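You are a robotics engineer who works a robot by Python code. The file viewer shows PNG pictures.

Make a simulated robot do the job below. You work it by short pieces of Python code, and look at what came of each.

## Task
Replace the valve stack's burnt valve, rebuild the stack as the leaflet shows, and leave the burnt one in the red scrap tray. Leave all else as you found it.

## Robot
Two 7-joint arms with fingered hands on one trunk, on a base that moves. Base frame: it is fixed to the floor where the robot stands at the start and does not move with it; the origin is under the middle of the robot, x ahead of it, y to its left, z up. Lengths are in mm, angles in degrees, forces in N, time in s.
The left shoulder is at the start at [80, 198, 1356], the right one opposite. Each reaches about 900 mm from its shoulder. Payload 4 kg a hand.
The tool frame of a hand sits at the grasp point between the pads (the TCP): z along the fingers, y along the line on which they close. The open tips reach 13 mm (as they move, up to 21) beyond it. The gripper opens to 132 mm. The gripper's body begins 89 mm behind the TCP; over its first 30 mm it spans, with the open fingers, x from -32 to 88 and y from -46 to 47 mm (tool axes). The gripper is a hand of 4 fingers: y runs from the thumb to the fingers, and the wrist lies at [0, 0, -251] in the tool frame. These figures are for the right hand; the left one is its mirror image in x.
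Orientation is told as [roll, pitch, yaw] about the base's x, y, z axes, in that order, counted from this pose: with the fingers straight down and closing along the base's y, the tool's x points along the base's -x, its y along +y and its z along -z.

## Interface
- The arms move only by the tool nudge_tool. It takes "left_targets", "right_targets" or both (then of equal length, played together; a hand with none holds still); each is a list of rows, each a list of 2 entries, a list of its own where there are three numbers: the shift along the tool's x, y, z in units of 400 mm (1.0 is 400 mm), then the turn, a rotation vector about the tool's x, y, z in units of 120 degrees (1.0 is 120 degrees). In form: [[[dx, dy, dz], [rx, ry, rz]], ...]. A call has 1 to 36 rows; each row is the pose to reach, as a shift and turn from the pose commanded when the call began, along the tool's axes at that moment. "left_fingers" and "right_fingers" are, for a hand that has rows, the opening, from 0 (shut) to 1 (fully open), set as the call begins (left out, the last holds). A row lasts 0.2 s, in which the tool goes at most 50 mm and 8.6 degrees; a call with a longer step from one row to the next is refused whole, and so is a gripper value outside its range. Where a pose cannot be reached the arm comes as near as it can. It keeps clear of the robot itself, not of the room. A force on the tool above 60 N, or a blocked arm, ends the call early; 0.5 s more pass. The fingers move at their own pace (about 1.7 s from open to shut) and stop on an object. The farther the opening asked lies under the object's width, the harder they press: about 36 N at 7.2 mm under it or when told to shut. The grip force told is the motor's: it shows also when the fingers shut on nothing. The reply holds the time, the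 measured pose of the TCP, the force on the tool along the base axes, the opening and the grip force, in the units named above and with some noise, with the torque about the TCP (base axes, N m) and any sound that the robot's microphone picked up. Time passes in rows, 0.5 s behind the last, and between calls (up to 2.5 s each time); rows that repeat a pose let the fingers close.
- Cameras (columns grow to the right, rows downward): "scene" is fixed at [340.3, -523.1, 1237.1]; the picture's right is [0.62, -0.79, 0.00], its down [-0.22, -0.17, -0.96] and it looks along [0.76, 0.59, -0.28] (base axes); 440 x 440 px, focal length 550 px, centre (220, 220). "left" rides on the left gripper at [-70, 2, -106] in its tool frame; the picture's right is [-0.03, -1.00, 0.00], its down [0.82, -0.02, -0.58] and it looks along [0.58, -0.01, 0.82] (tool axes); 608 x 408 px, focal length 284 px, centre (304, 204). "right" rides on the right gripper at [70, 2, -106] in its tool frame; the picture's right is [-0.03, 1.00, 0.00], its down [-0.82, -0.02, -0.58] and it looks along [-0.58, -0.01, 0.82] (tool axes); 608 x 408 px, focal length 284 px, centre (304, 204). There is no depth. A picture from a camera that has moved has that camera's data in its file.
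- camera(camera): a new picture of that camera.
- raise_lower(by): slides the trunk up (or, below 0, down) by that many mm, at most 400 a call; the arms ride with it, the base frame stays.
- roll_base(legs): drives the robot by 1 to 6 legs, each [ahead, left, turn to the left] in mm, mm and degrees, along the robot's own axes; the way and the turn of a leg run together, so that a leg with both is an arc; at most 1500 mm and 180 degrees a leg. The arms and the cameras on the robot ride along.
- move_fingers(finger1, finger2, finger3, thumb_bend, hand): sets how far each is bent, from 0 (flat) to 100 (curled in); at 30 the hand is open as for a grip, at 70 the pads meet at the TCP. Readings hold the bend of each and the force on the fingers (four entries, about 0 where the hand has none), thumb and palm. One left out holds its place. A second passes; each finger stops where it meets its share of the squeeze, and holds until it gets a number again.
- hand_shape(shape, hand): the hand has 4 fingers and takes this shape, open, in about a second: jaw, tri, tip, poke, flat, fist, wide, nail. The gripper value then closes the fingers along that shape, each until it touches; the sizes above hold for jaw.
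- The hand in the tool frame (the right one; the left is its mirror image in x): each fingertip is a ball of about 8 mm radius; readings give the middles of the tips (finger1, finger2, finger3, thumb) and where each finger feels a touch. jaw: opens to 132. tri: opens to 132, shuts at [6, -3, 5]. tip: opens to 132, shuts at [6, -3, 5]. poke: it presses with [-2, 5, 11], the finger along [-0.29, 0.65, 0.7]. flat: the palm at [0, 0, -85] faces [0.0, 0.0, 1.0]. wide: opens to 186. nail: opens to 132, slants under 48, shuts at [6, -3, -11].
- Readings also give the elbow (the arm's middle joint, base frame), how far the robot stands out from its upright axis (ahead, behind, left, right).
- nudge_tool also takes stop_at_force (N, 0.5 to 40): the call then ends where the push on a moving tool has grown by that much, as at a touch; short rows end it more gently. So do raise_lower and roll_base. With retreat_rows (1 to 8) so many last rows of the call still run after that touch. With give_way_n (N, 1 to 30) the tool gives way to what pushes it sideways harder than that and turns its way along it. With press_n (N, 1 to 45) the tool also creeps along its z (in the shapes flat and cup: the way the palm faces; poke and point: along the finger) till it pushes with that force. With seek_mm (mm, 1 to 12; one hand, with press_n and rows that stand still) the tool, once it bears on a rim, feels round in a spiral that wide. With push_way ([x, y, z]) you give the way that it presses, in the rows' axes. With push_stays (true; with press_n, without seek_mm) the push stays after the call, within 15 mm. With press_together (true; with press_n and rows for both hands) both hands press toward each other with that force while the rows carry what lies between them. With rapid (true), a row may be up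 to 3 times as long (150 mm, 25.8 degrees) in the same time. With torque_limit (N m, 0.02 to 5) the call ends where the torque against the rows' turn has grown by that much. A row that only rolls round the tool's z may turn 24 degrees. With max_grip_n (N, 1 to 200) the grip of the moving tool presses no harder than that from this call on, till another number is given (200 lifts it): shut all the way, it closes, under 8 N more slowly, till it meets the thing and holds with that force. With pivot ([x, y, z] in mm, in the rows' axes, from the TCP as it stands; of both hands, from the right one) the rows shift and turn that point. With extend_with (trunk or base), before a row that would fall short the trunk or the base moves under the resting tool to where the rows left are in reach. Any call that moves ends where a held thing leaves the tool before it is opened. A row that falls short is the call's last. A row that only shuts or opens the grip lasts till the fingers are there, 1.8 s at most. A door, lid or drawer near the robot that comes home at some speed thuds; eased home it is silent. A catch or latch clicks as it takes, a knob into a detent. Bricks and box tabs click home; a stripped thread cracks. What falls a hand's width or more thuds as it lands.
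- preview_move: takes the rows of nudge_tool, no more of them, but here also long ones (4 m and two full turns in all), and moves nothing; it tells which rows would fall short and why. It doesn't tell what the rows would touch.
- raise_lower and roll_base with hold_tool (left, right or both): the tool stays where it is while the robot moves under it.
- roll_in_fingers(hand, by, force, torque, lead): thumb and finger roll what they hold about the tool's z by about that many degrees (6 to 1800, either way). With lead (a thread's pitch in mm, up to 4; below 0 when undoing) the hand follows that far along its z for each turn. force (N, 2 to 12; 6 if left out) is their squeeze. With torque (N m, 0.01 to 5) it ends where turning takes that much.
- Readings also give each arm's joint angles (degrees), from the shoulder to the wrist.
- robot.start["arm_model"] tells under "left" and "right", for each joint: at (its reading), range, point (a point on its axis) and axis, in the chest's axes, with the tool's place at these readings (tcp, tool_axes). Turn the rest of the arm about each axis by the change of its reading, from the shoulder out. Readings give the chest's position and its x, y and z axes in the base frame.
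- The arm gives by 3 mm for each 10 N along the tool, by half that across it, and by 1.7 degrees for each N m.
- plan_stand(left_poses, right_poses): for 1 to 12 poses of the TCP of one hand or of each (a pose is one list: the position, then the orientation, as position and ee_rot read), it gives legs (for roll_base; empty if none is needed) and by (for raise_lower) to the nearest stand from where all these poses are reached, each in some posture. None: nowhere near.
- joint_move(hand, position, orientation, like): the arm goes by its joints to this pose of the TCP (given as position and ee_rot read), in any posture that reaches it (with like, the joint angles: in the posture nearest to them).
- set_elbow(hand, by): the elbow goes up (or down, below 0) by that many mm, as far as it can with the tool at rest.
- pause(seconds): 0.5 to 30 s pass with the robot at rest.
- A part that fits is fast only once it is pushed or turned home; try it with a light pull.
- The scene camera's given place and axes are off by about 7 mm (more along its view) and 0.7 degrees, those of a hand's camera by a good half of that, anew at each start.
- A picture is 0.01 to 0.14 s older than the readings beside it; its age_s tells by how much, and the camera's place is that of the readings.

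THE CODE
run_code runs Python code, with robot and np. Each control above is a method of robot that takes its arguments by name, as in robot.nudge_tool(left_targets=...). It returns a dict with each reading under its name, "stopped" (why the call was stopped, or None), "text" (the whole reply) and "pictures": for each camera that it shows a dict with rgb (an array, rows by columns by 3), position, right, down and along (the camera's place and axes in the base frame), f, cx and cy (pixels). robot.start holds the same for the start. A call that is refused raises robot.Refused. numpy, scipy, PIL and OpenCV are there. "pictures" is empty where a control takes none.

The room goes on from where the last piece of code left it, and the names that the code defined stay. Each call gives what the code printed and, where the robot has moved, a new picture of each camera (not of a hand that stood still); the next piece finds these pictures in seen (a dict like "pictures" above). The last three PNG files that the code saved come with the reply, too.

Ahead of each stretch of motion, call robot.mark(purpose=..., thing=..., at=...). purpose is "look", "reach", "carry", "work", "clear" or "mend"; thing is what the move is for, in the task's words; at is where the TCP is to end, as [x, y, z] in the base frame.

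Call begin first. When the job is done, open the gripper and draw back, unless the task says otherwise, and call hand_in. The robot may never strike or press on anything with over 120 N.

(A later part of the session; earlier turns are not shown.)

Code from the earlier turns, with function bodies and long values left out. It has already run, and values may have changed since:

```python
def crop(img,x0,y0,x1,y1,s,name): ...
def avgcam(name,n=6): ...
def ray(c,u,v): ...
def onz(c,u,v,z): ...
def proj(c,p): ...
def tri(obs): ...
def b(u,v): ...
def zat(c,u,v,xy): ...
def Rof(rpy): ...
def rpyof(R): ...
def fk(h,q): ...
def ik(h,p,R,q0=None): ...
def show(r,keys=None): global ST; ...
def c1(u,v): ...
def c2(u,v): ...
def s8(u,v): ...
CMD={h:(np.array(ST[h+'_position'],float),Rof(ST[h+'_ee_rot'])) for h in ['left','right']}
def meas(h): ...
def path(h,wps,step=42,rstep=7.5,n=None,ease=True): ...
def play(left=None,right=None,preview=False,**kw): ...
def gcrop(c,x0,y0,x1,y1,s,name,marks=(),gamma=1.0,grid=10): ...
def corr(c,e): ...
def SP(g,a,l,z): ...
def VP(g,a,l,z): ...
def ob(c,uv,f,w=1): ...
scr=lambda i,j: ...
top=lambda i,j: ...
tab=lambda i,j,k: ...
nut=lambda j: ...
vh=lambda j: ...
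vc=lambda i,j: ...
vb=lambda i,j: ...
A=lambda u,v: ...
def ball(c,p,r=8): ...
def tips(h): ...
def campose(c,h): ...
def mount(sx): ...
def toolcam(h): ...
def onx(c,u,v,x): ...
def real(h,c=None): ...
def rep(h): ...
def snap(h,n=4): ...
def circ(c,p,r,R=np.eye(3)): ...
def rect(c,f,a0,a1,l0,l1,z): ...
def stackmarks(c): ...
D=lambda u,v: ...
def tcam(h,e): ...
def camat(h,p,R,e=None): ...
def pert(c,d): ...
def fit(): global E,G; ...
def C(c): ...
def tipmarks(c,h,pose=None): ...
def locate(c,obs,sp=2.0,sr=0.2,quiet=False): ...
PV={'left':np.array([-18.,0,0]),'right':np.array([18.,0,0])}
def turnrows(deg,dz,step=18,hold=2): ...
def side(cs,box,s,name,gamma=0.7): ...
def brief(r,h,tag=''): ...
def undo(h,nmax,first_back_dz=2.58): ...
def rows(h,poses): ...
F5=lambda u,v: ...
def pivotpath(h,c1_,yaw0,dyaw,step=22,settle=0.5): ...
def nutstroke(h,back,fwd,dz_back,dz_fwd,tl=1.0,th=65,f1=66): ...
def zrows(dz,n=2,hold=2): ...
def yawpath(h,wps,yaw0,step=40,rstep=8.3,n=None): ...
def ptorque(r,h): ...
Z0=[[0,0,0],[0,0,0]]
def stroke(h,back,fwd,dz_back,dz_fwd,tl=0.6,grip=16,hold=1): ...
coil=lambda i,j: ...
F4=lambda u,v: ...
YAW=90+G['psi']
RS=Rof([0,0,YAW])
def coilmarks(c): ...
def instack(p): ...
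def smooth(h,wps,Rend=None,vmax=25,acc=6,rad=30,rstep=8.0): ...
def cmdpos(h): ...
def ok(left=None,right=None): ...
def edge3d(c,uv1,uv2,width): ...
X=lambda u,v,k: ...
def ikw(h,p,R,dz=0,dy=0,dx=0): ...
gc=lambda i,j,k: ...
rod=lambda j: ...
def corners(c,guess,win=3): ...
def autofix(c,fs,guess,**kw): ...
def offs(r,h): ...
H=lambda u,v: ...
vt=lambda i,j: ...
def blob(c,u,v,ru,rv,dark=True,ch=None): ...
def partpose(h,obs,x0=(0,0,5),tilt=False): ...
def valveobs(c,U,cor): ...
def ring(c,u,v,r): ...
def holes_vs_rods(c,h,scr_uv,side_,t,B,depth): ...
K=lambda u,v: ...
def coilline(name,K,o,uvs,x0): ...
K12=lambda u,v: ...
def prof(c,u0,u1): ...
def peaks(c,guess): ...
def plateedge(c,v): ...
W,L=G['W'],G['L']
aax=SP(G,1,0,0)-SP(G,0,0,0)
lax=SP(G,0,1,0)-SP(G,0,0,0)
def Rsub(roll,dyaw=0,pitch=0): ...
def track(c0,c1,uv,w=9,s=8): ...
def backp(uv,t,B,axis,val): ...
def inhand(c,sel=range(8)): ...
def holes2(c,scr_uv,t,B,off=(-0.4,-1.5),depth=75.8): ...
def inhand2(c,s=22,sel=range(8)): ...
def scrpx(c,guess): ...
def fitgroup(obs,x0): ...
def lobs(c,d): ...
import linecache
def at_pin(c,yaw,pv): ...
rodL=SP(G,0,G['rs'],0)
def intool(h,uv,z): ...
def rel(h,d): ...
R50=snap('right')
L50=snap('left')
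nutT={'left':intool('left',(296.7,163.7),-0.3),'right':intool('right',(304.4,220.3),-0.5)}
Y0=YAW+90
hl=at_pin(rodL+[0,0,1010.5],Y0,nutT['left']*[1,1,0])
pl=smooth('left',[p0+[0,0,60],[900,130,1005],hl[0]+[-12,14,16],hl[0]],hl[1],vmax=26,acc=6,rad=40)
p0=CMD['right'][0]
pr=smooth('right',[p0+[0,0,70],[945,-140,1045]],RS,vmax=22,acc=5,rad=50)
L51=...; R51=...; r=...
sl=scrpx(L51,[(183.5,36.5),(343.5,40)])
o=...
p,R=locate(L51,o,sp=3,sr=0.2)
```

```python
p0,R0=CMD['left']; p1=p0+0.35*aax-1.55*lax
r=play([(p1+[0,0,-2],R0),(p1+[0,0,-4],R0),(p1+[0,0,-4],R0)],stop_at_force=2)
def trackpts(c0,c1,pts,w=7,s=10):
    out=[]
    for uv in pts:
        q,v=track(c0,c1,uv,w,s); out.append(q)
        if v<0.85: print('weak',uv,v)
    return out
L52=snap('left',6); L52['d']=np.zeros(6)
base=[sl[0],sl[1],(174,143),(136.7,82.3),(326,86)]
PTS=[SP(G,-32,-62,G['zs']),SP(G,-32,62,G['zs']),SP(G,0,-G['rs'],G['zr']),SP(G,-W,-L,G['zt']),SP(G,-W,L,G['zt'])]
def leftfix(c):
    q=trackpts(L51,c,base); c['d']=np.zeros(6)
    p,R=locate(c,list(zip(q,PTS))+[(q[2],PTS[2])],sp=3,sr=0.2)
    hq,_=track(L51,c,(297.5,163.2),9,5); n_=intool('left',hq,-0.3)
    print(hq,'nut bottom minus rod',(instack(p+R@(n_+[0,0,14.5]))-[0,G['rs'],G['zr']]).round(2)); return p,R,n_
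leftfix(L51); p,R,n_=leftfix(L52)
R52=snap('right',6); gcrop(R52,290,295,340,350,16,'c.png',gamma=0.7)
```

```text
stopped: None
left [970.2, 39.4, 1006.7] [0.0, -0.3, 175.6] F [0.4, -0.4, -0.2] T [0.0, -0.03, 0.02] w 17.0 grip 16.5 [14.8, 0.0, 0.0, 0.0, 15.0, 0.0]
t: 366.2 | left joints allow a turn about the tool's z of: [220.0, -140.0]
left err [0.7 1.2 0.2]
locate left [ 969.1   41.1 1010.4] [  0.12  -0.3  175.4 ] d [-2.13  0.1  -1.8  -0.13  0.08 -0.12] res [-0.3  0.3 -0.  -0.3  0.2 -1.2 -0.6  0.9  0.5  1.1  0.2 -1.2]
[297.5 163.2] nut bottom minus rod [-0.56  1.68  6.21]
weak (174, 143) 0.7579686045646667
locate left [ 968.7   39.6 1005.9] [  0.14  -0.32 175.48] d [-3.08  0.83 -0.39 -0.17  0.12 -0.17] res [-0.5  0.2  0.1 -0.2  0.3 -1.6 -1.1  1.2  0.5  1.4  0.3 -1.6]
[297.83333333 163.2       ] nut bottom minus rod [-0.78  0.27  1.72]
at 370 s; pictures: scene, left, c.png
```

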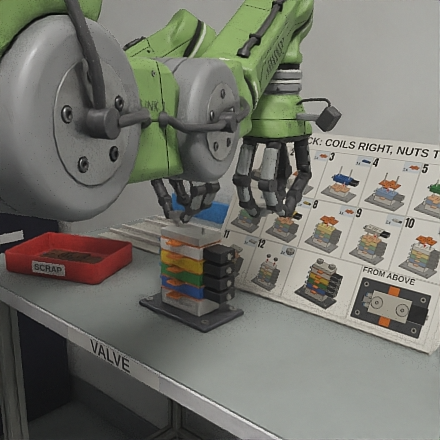

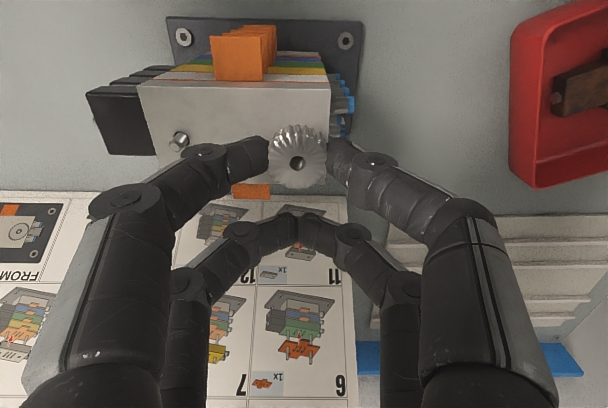

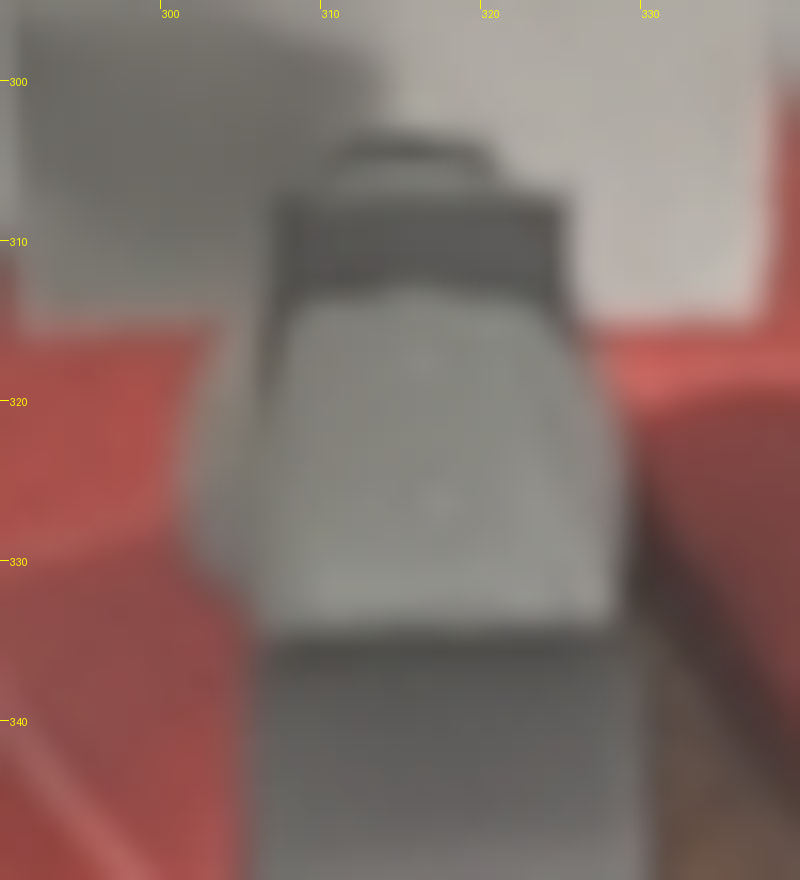

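```python
p0,R0=CMD['left']; p1=p0+0.55*aax-0.2*lax
r=play([(p1+[0,0,-z],R0) for z in (0.7,1.7,2.7,3.7,4.7,5.7,6.7,7.5,7.5)],stop_at_force=2)
print(r.get('left_touch'),r.get('left_mean force'))
L53=snap('left',6); p,R,n_=leftfix(L53)
gcrop(L53,250,115,350,205,9,'a.png')
```

```text
stopped: stopped in row 7 (left hand): the force on the tool changed by as much as was asked; the commanded pose now lies on the row's line, as far along as the tool got
left [969.9, 38.7, 1001.0] [-0.3, 0.0, 176.1] F [-0.3, 0.7, -0.6] T [0.0, -0.03, 0.0] w 17.0 grip 16.2 [15.3, 0.1, 0.0, 0.0, 15.4, 0.1]
t: 373.9 | left joints allow a turn about the tool's z of: [220.0, -140.0] | stopped in row 7 (left hand): the force on the tool changed by as much as was asked; the commanded pose now lies on the row's line, as far along as the tool got
[[-17.3, 13.5, 5.1], None, None, [-17.6, -12.3, 4.5]] None
locate left [ 969.3   39.9 1000.5] [ -0.25  -0.05 175.89] d [-2.97  0.75 -1.28 -0.17  0.13 -0.14] res [-0.5  0.2  0.  -0.3  0.1 -1.8 -0.4  1.9  0.6  1.1  0.1 -1.8]
[298.16666667 163.03333333] nut bottom minus rod [-0.28  0.68 -3.76]
at 376 s; pictures: scene, left, a.png
```

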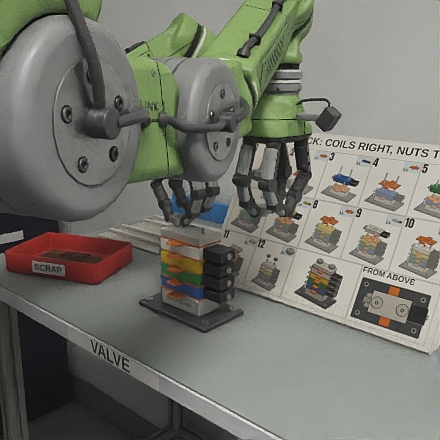

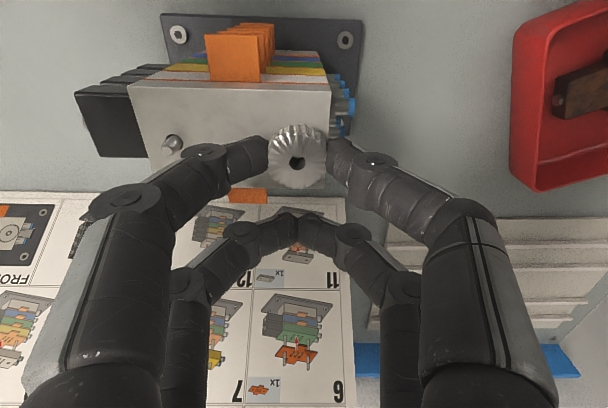

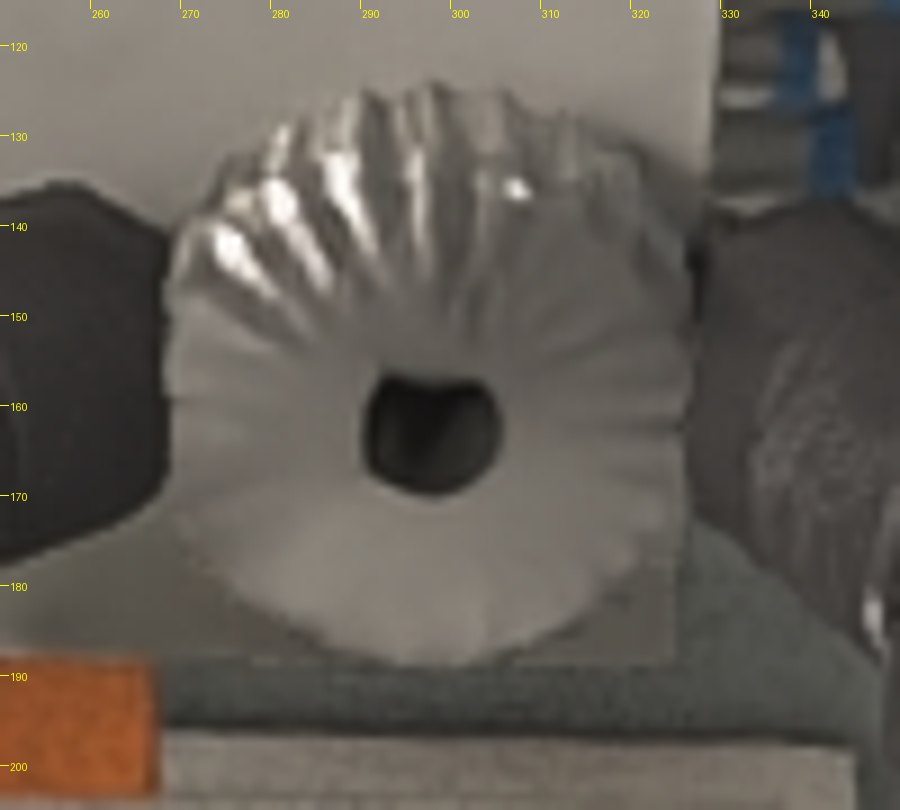

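```python
robot.mark(purpose="work",thing="left nut",at=at_pin(rodL+[0,0,999],-35,PV['left'])[0].round(0).tolist())
def trows(deg,dz0,dz,step=8.55,hold=2):
    n=int(np.ceil(abs(deg)/step))+1
    w=np.ones(n); w[0]=0.35; w[-1]=0.65; s=np.r_[np.cumsum(w)/w.sum(),[1]*hold]
    return [[[0,0,float((dz0*min(1,(i+1)/2)+dz*x)/400)],[0,0,float(deg*x/120)]] for i,x in enumerate(s)]
rw=trows(210,0.7,0.6)
print(robot.preview_move(left_targets=rw,pivot=[-17.5,0.5,0])['text'][:200])
r=robot.nudge_tool(left_targets=rw,pivot=[-17.5,0.5,0],torque_limit=0.3); brief(r,'left','turn'); print(round(ptorque(r,'left'),3),r.get('left_touch'))
TURN={'left':210,'right':0}
L54=snap('left',6); gcrop(L54,250,115,350,205,9,'a.png')
R54=snap('right',6); gcrop(R54,270,270,360,355,10,'c.png',gamma=0.7)
```

```text
every row is in reach
left fingertips at the last pose, as now bent (base frame): [[963.0, 53.0, 995.0], [926.0, 63.0, 1000.0], [920.0, 55.0, 1000.0], [943.0, 24.0, 995.0]]
turn t 382.1 None [938.4, 49.6, 1001.3] [-0.2, 0.1, -34.3] F [-1.68, 1.42, 0.24] Tz -0.01 ff 15.9 16.2 tips [-17.7, 19.1, 4.9] [-17.7, -16.1, 5.2] j7 -162.6
-0.014 [[-18.9, 15.0, 5.7], None, None, [-18.4, -11.7, 5.2]]
at 386 s; pictures: scene, left, a.png, c.png
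```

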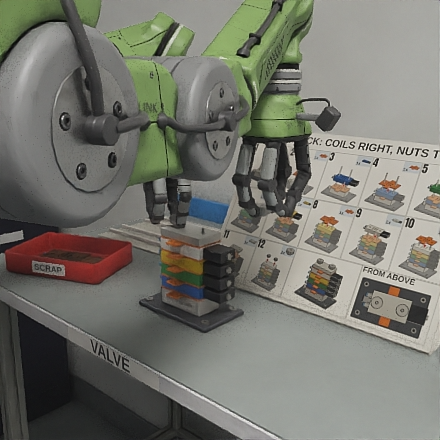

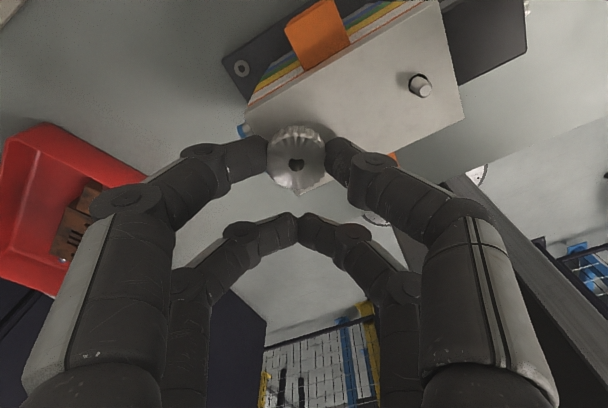

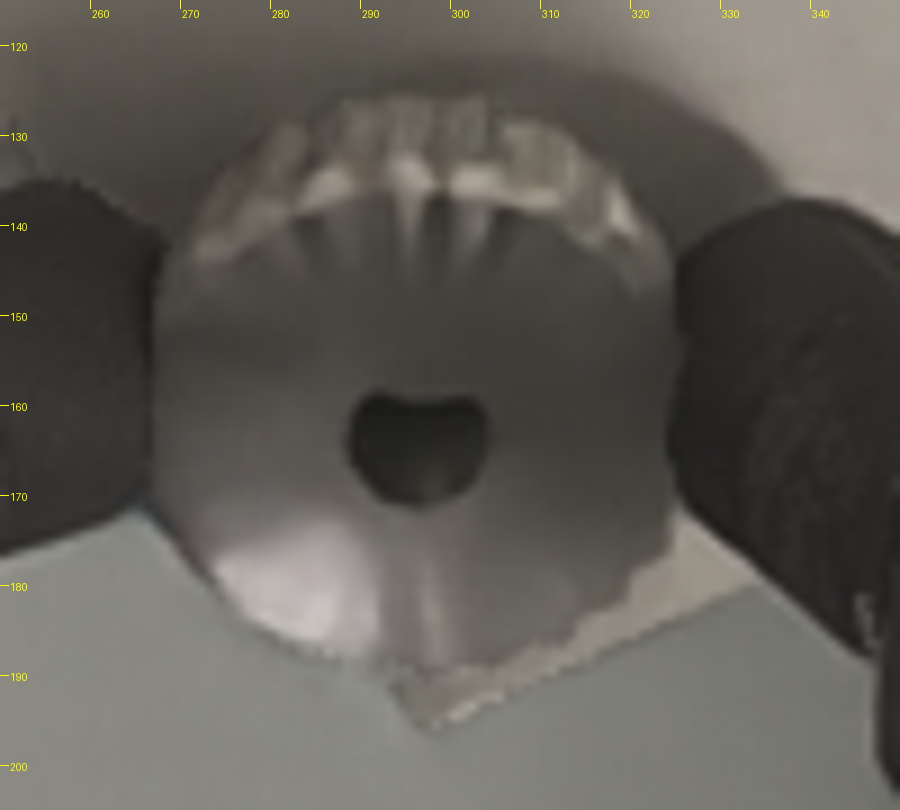

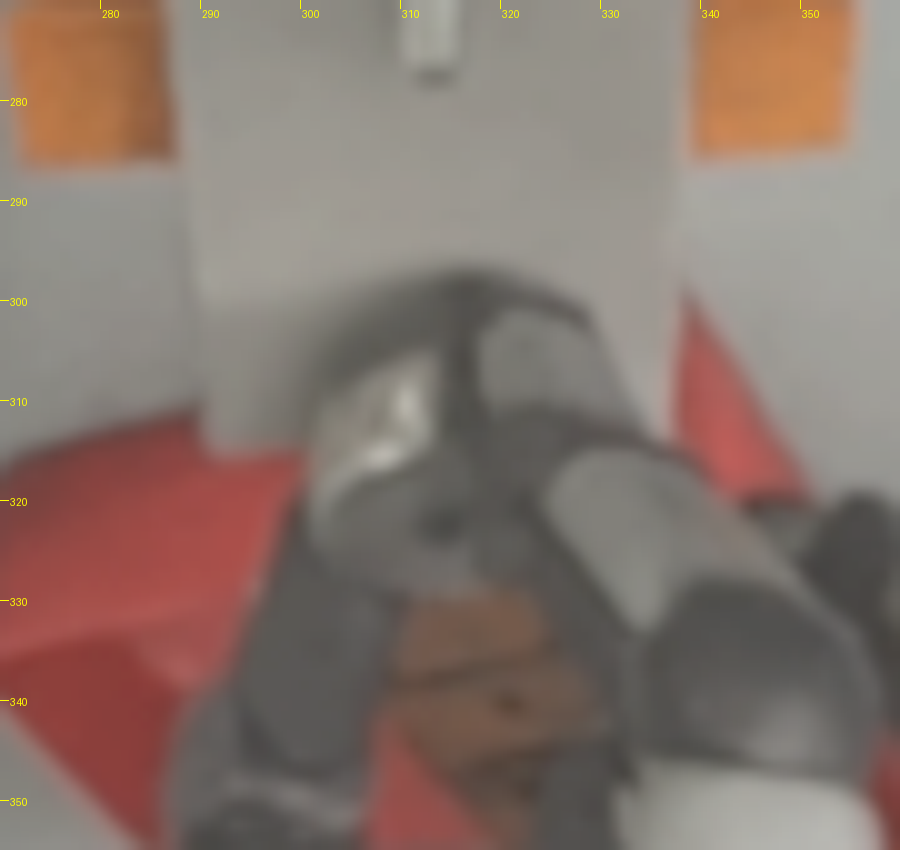

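```python
PVS={'left':[-17.6,0.4,0],'right':[-17.9,-0.4,0]}
def stroke2(h,back,fwd,dz_back,dz0,dz,tl=0.25,grip=16,opening=42,sh=(0,0)):
    pv=PVS[h]
    if back:
        rw=turnrows(-back,dz_back,step=22,hold=1)
        for q in rw: q[0][0]=sh[0]/400*abs(q[1][2]*120/back); q[0][1]=sh[1]/400*abs(q[1][2]*120/back)
        r=robot.nudge_tool(**{h+'_targets':[Z0]+rw,h+'_fingers':opening/132},pivot=pv,rapid=True); brief(r,h,'back')
        if r['stopped'] or any(t is not None for t in (r.get(h+'_touch') or [])): print('touch',r.get(h+'_touch')); r['stopped']=r['stopped'] or 'touch'; return r
    rw=trows(fwd,dz0,dz,hold=2)
    if len(rw)>35: rw=trows(fwd,dz0,dz,step=fwd/31.9,hold=2)
    r=robot.nudge_tool(**{h+'_targets':[Z0]+rw,h+'_fingers':0.05},pivot=pv,torque_limit=tl,max_grip_n=grip); brief(r,h,'turn'); print('   torque',round(ptorque(r,h),3),r.get(h+'_touch'),r[h+'_finger forces'])
    return r
print(len(trows(330,0.7,0.9,step=330/31.9)))
try: print(robot.preview_move(left_targets=[Z0]+turnrows(-330,-1.5,step=22,hold=1),pivot=PVS['left'])['text'][:300])
except Exception as e: print(e)
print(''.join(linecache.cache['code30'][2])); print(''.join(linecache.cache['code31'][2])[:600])
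```

```text
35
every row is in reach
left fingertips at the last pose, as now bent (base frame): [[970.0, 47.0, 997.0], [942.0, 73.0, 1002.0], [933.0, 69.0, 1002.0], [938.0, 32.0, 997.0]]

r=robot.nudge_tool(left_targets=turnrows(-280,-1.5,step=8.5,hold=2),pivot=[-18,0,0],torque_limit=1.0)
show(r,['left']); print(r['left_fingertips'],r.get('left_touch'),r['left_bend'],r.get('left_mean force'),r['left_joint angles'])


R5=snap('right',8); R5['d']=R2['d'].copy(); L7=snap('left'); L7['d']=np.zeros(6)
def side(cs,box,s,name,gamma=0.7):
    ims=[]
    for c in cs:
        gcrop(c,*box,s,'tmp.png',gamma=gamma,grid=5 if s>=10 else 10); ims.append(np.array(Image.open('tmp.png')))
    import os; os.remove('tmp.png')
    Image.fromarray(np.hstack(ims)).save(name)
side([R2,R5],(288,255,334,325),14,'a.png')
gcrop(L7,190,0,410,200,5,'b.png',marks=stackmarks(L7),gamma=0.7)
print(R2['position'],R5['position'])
at 388 s; pictures: scene
```

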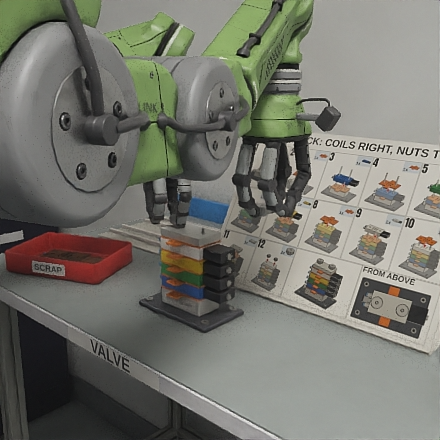

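```python
def stroke2(h,back,fwd,dz_back,dz0,dz,tl=0.25,grip=16,opening=42,sh=(0,0)):
    pv=PVS[h]
    if back:
        rw=turnrows(-back,dz_back,step=22,hold=1)
        for q in rw: q[0][0]=sh[0]/400*abs(q[1][2]*120/back); q[0][1]=sh[1]/400*abs(q[1][2]*120/back)
        r=robot.nudge_tool(**{h+'_targets':[Z0]+rw,h+'_fingers':opening/132},pivot=pv,rapid=True); brief(r,h,'back')
        if r['stopped'] or any(t is not None for t in (r.get(h+'_touch') or [])): print('touch',r.get(h+'_touch')); r['stopped']=r['stopped'] or 'touch'; return r
    rw=trows(fwd,dz0,dz,hold=1)
    r=robot.nudge_tool(**{h+'_targets':[Z0]+rw,h+'_fingers':0.05},pivot=pv,torque_limit=tl,max_grip_n=grip); brief(r,h,'turn'); print('   torque',round(ptorque(r,h),3),r.get(h+'_touch'),r[h+'_finger forces'])
    return r
r=stroke2('left',280,280,-1.3,0.6,0.8); TURN['left']+=280
L55=snap('left',4); R55=snap('right',4)
side([L54,L55],(255,115,340,200),7,'a.png',gamma=0.8); side([R54,R55],(285,285,345,345),10,'c.png')
```

```text
back t 394.9 None [959.9, 56.6, 1001.3] [0.0, 0.0, -113.8] F [-0.1, -0.6, 0.3] Tz 0.03 ff 0.1 0.1 tips [-18.2, 29.7, 4.9] [-17.4, -28.9, 4.4] j7 90.6
turn t 403.2 None [938.1, 49.9, 1001.1] [0.1, 0.3, -34.3] F [-1.8, 2.8, 1.3] Tz 0.05 ff 15.5 14.3 tips [-17.4, 18.6, 5.4] [-18.4, -17.6, 5.0] j7 -161.4
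   torque 0.027 [[-18.5, 12.9, 4.2], None, None, [-19.1, -12.1, 4.0]] [15.5, 0.0, 0.0, 0.0, 14.3, 0.0]
at 406 s; pictures: scene, a.png, c.png
```

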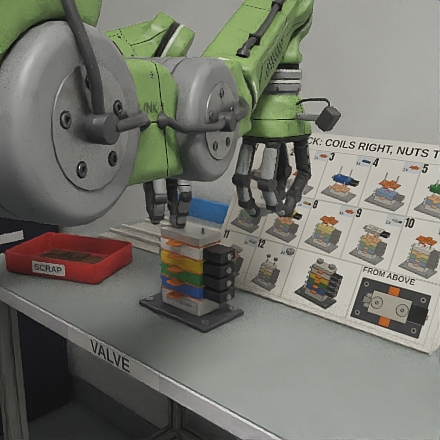

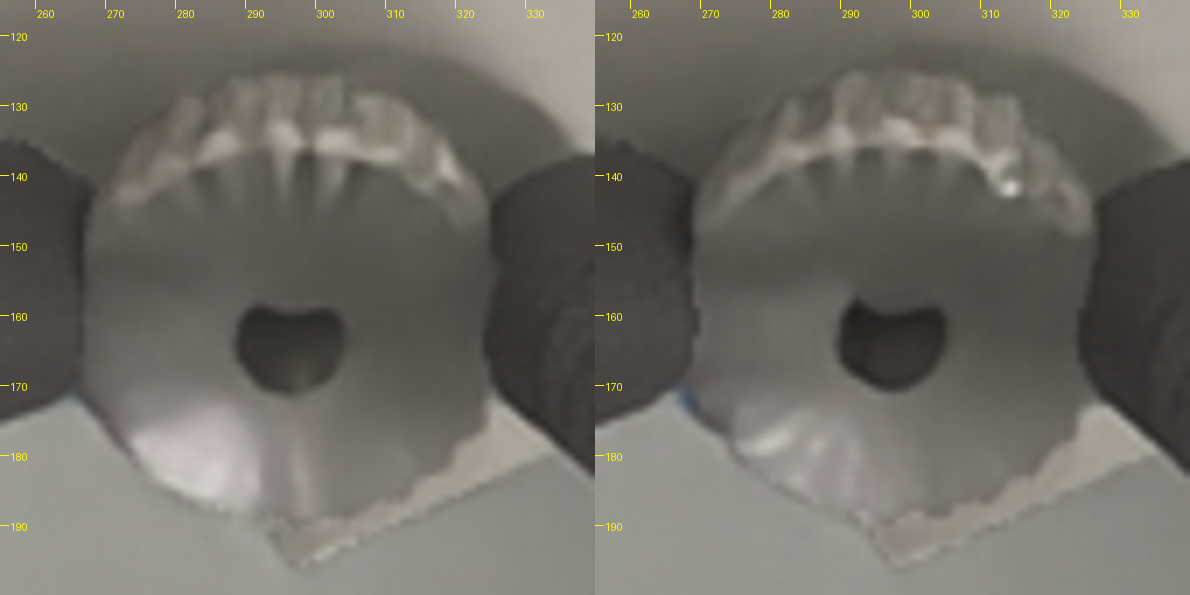

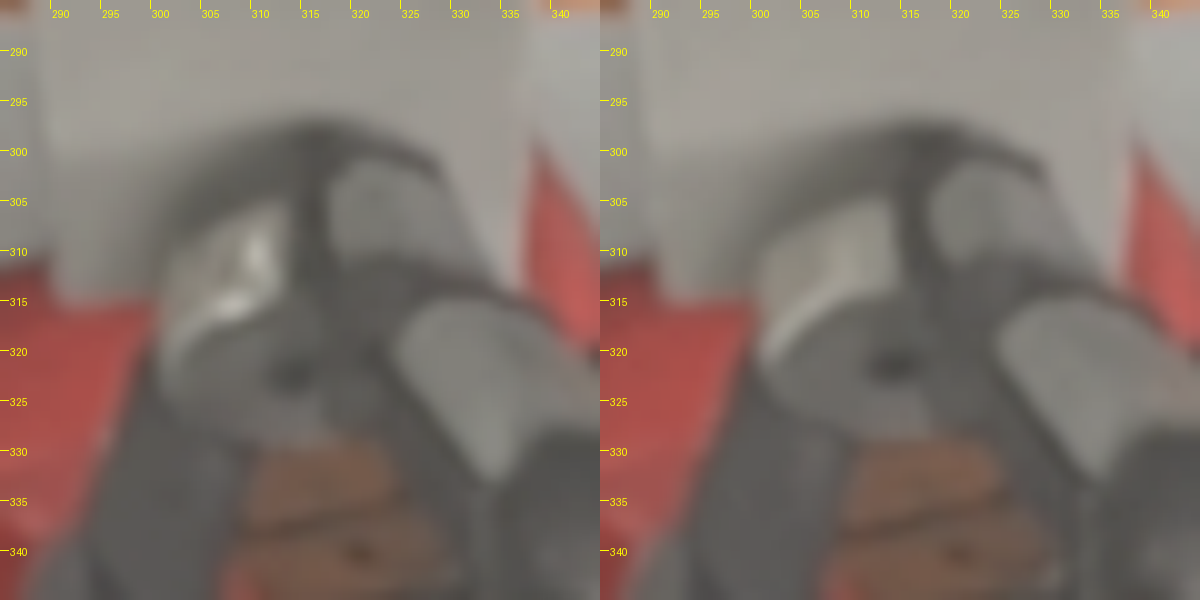

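```python
for i in range(3):
    r=stroke2('left',280,280,-0.8 if i==0 else 0,0,0.78,tl=0.25,sh=(0.55,0.25) if i==0 else (0,0))
    if r['stopped'] or r['left_finger forces'][0]<8 or np.linalg.norm(r['left_contact_force'])>8 or abs(ptorque(r,'left'))>0.15: break
    TURN['left']+=280
print(TURN)
L56=snap('left',4); R56=snap('right',4)
side([L55,L56],(255,115,340,200),7,'a.png',gamma=0.8); side([R55,R56],(285,285,345,345),10,'c.png')
```

```text
back t 412.2 None [960.2, 55.9, 1000.4] [0.1, 0.0, -113.7] F [0.6, -0.3, -0.5] Tz 0.04 ff 0.1 0.0 tips [-17.7, 28.7, 5.1] [-18.1, -29.3, 4.3] j7 90.8
turn t 420.7 None [938.7, 49.7, 1000.3] [-0.1, 0.2, -33.9] F [-0.2, 1.1, 0.3] Tz 0.04 ff 7.2 6.7 tips [-17.7, 18.5, 6.3] [-19.6, -17.2, 5.2] j7 -163.3
   torque 0.026 [[-18.5, 12.4, 6.3], None, None, [-18.8, -12.2, 4.6]] [7.2, 0.0, 0.0, 0.1, 6.7, 0.0]
{'left': 490, 'right': 0}
at 423 s; pictures: scene, a.png, c.png
```

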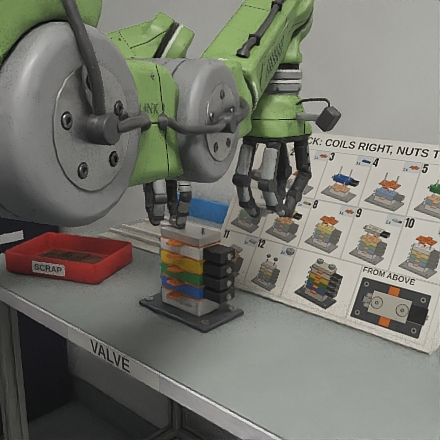

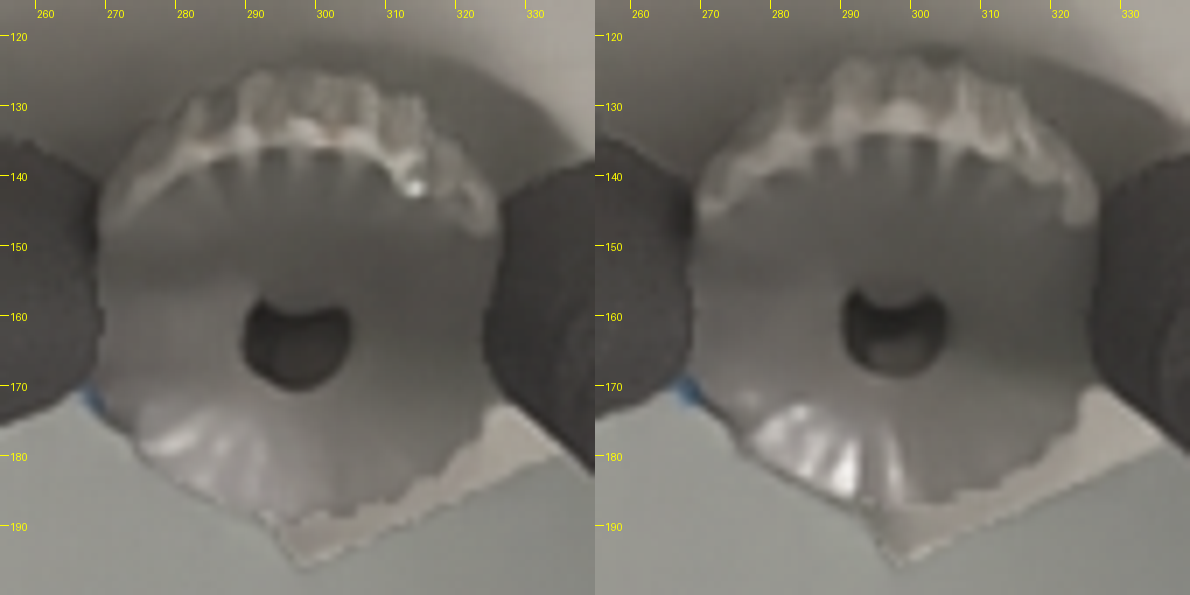

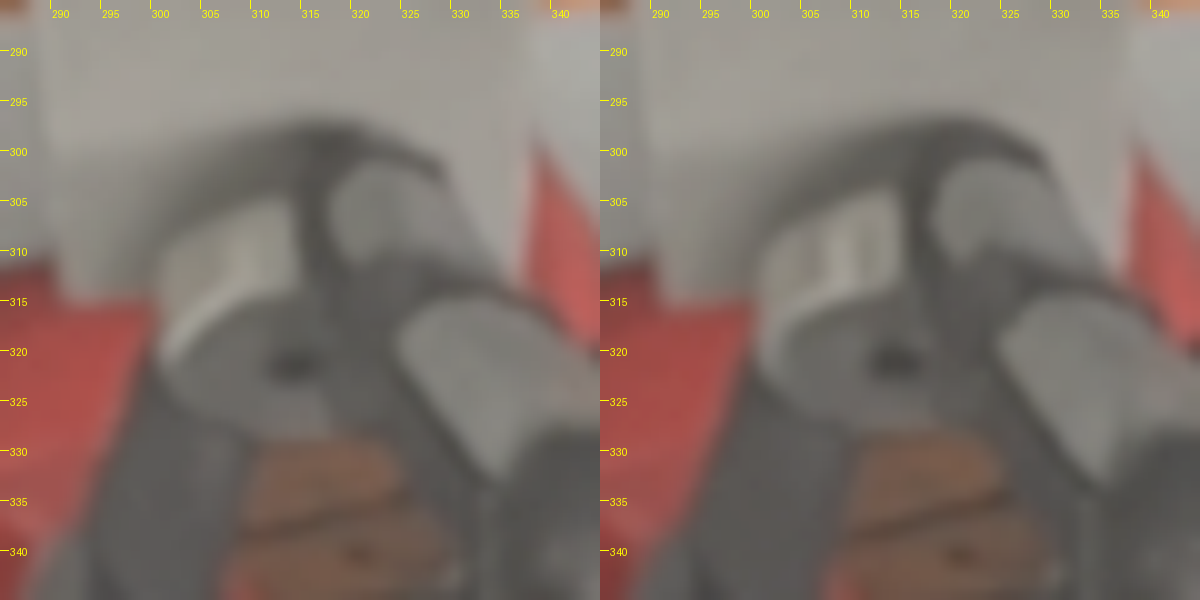

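```python
TURN['left']+=280
def stroke2(h,back,fwd,dz_back,dz0,dz,tl=0.25,grip=16,opening=40,sh=(0,0),hop=2.5):
    pv=PVS[h]
    if back:
        rw=turnrows(-back,dz_back,step=22,hold=1)
        for q in rw:
            x=abs(q[1][2]*120/back); q[0][0]=sh[0]/400*x; q[0][1]=sh[1]/400*x; q[0][2]-=hop*np.sin(np.pi*min(1,x/0.9))/400
        r=robot.nudge_tool(**{h+'_targets':[Z0]+rw,h+'_fingers':opening/132},pivot=pv,rapid=True); brief(r,h,'back')
        if r['stopped'] or any(t is not None for t in (r.get(h+'_touch') or [])): print('touch',r.get(h+'_touch')); r['stopped']=r['stopped'] or 'touch'; return r
    rw=trows(fwd,dz0,dz,hold=1)
    r=robot.nudge_tool(**{h+'_targets':[Z0]+rw,h+'_fingers':0.05},pivot=pv,torque_limit=tl,max_grip_n=grip); brief(r,h,'turn'); print('   torque',round(ptorque(r,h),3),r.get(h+'_touch'),r[h+'_finger forces'])
    return r
for i in range(2):
    r=stroke2('left',280,280,0.6 if i==0 else 0,0,0.78,tl=0.25)
    if r['stopped'] or r['left_finger forces'][0]<6 or np.linalg.norm(r['left_contact_force'])>8 or abs(ptorque(r,'left'))>0.12: break
    TURN['left']+=280
print(TURN)
L57=snap('left',4); R57=snap('right',4)
side([L56,L57],(255,115,340,200),7,'a.png',gamma=0.8); side([R56,R57],(285,285,345,345),10,'c.png')
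```

```text
back t 429.7 None [960.4, 54.6, 999.1] [0.1, 0.0, -113.9] F [0.4, -0.5, 0.9] Tz -0.03 ff 0.0 0.0 tips [-18.1, 28.3, 4.8] [-19.1, -26.9, 5.2] j7 93.6
turn t 438.1 None [938.5, 48.4, 998.4] [-0.1, -0.1, -34.2] F [1.8, -2.0, 0.3] Tz 0.0 ff 14.7 15.5 tips [-17.8, 18.1, 5.3] [-19.2, -16.6, 5.0] j7 -160.3
   torque 0.012 [[-17.1, 12.5, 5.0], None, None, [-16.1, -11.7, 5.1]] [14.7, 0.1, 0.1, 0.0, 15.5, 0.0]
back t 442.7 None [959.5, 57.2, 1000.6] [-0.1, -0.1, -114.0] F [0.6, 0.2, -0.6] Tz -0.01 ff 0.1 0.0 tips [-17.8, 27.9, 4.8] [-18.1, -28.2, 6.0] j7 95.5
turn t 450.9 None [938.4, 50.4, 997.9] [0.0, -0.1, -34.2] F [0.2, 0.1, 2.6] Tz 0.04 ff 15.6 15.8 tips [-18.4, 18.0, 4.2] [-17.6, -17.3, 5.5] j7 -160.3
   torque 0.036 [[-18.5, 13.4, 4.3], None, None, [-17.4, -12.0, 5.1]] [15.6, 0.0, 0.0, 0.0, 15.8, 0.0]
{'left': 1330, 'right': 0}
at 453 s; pictures: scene, a.png, c.png
```

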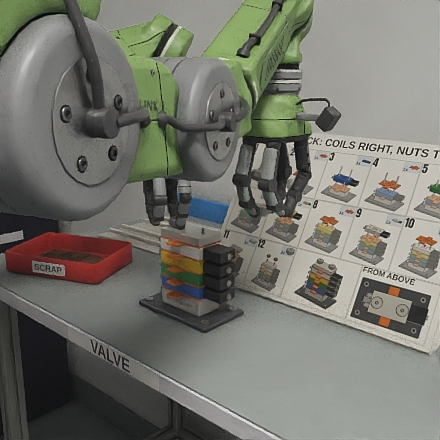

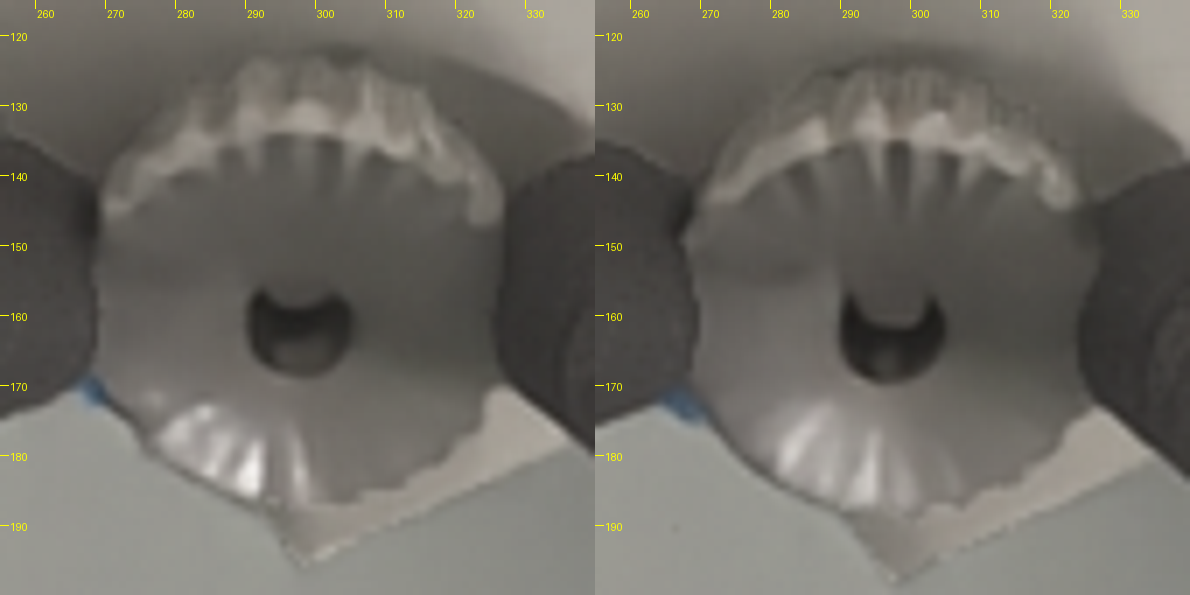

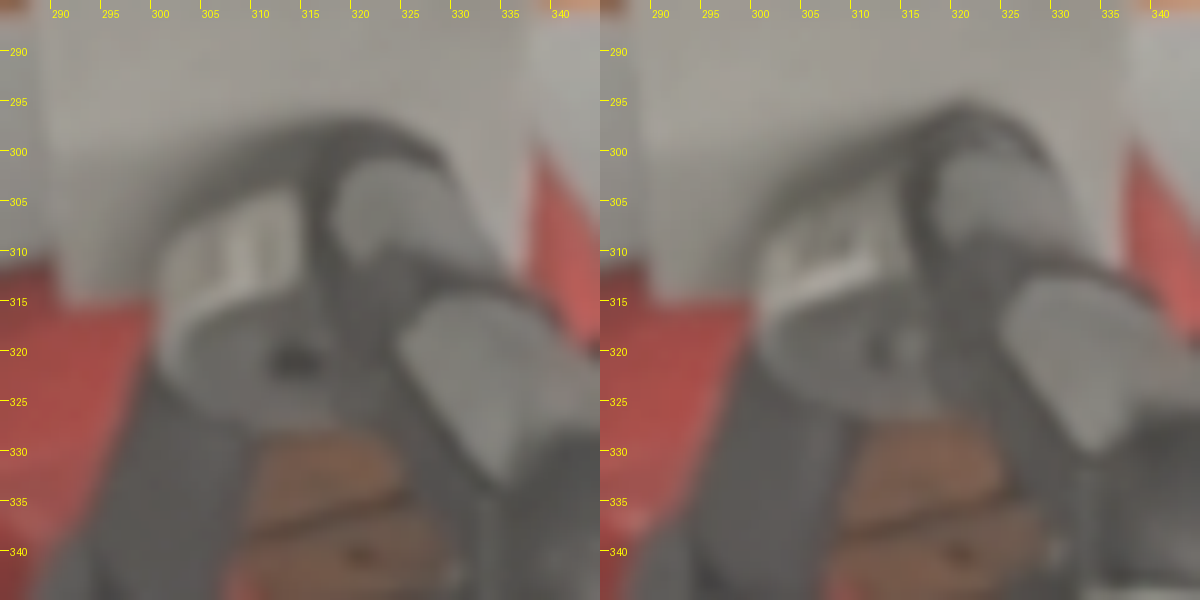

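```python
r=stroke2('left',280,280,-0.7,0,0.6,tl=0.22)
print(r['text'][-400:])
L58=snap('left',4); R58=snap('right',4)
side([L57,L58],(255,115,340,200),7,'a.png',gamma=0.8); side([R57,R58],(285,285,345,345),10,'c.png')
```

```text
back t 459.9 None [960.3, 55.6, 997.7] [-0.2, 0.0, -113.7] F [-0.1, -0.4, -0.1] Tz -0.01 ff 0.0 0.1 tips [-18.1, 27.3, 5.0] [-18.5, -27.9, 4.9] j7 90.8
turn t 468.4 stopped in row 31 (left hand): the torque grew by the amount asked; the commanded pose is now the measured one [935.3, 36.8, 997.4] [0.2, 0.4, 8.3] F [0.1, 0.1, 0.3] Tz 0.16 ff 15.8 16.7 tips [-18.2, 17.7, 4.5] [-18.9, -16.3, 5.1] j7 -119.2
   torque 0.158 [[-18.0, 12.2, 6.0], None, None, [-18.2, -12.6, 4.6]] [15.8, 0.1, 0.1, 0.0, 16.7, 0.0]
t the tool's z of: [50.0, -310.0]
trunk travel left (down, up): [-774.0, 66.0]
robot x, y, heading: [417.9, -59.9, -4.3]
stands out: [602.0, 275.0, 275.0, 284.0]
chest position: [423.6, -57.3, 1363.6]
chest axes: [[0.9973, -0.074, -0.0027], [0.074, 0.9973, 0.0001], [0.0026, -0.0003, 1.0]]
stopped in row 31 (left hand): the torque grew by the amount asked; the commanded pose is now the measured one
at 471 s; pictures: scene, left, a.png, c.png
```

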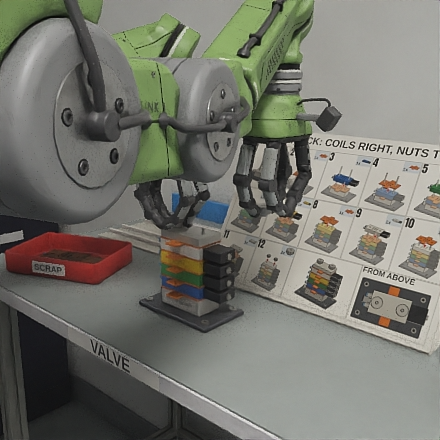

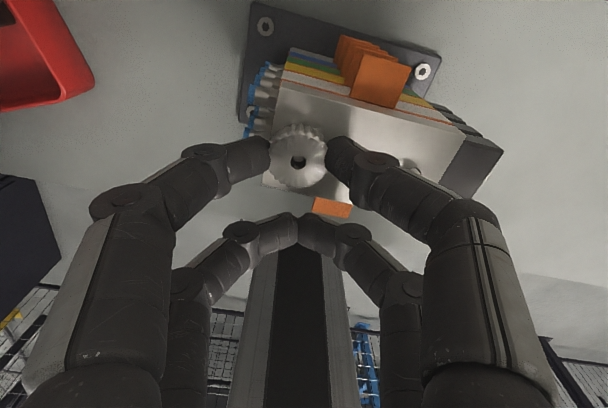

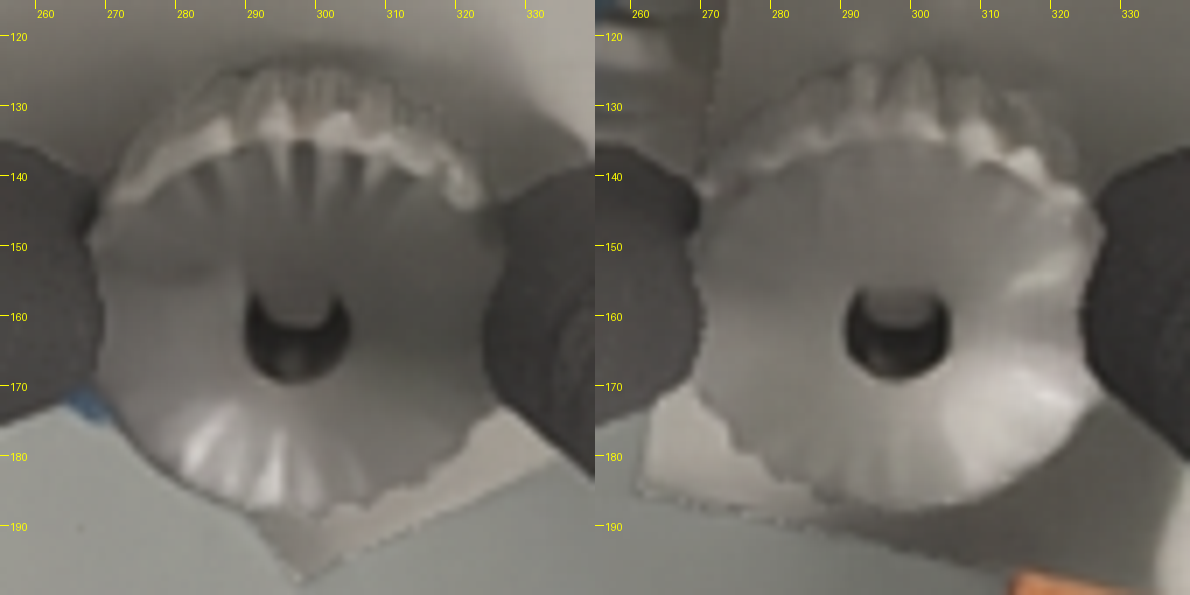

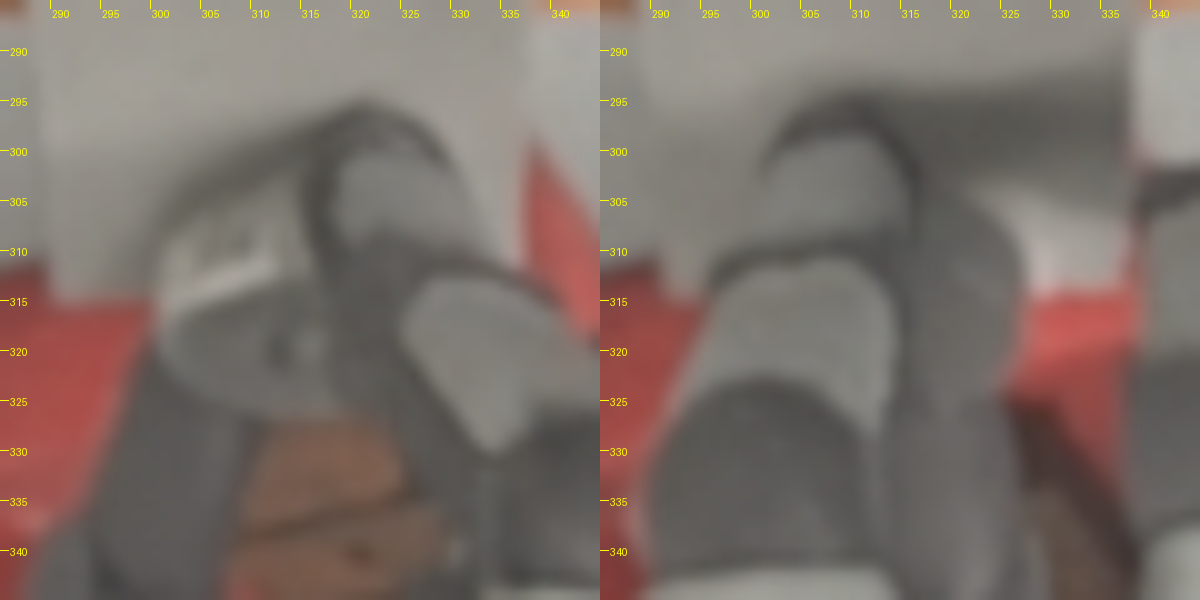

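```python
rw=[[[0,0,0],[0,0,a/120]] for a in list(np.arange(1.5,21.1,1.5))+[21,21]]
r=robot.nudge_tool(left_targets=rw,pivot=PVS['left'],torque_limit=0.17); brief(r,'left','snug'); print(round(ptorque(r,'left'),3),r.get('left_touch'),r['left_fingertips'])
L59=snap('left',4)
side([L58,L59],(255,115,340,200),7,'a.png',gamma=0.8)
```

```text
snug t 476.6 None [936.1, 41.8, 997.1] [0.0, 0.4, -12.4] F [0.27, 0.35, -0.03] Tz 0.13 ff 15.0 14.9 tips [-18.2, 17.7, 4.5] [-17.8, -16.6, 4.5] j7 -140.8
0.123 [[-18.8, 13.0, 5.1], None, None, [-17.6, -12.2, 5.0]] [[-18.2, 17.7, 4.5], [17.9, 5.7, 1.3], [18.6, -5.8, 0.6], [-17.8, -16.6, 4.5]]
at 478 s; pictures: scene, left, a.png
```

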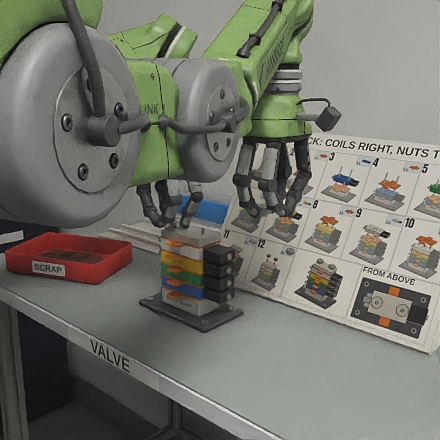

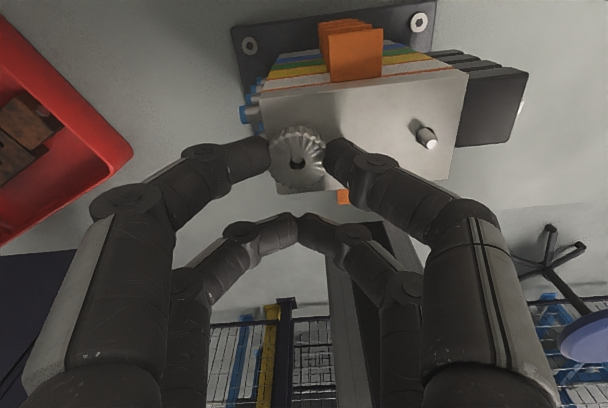

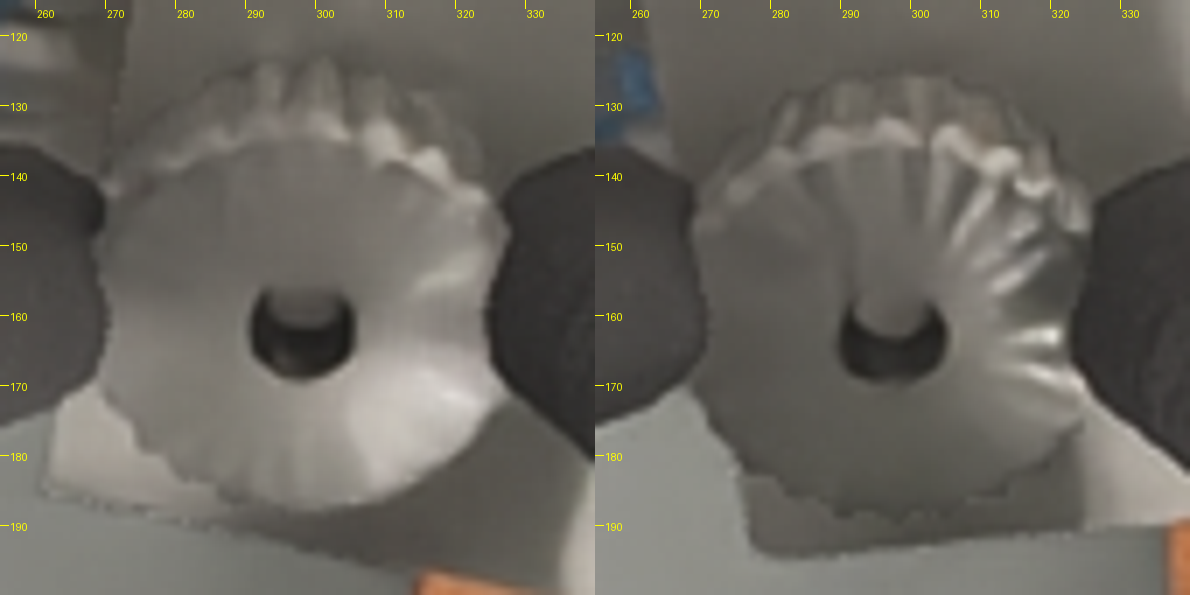

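```python
rw=[Z0]+[[[0,0,0],[0,0,a/120]] for a in (1.5,3,4.5,6,7.5)]
r=robot.nudge_tool(left_targets=rw,left_fingers=0.0,max_grip_n=24,pivot=PVS['left'],torque_limit=0.25); brief(r,'left','snug'); print(round(ptorque(r,'left'),3),r.get('left_touch'),r['left_fingertips'])
print([l for l in r['text'].split('\n') if 'sound' in l or 'heard' in l])
L60=snap('left',4)
side([L59,L60],(255,115,340,200),7,'a.png',gamma=0.8)
```

```text
snug t 481.6 None [936.6, 45.8, 998.1] [0.2, 0.4, -20.1] F [0.2, -2.2, 2.3] Tz 0.16 ff 24.0 25.3 tips [-18.2, 17.7, 4.5] [-19.0, -16.5, 4.1] j7 -148.7
0.196 [[-17.7, 12.5, 4.9], None, None, [-19.1, -11.7, 3.7]] [[-18.2, 17.7, 4.5], [18.1, 5.2, 1.1], [18.0, -4.6, 1.3], [-19.0, -16.5, 4.1]]
[]
at 483 s; pictures: scene, left, a.png
```

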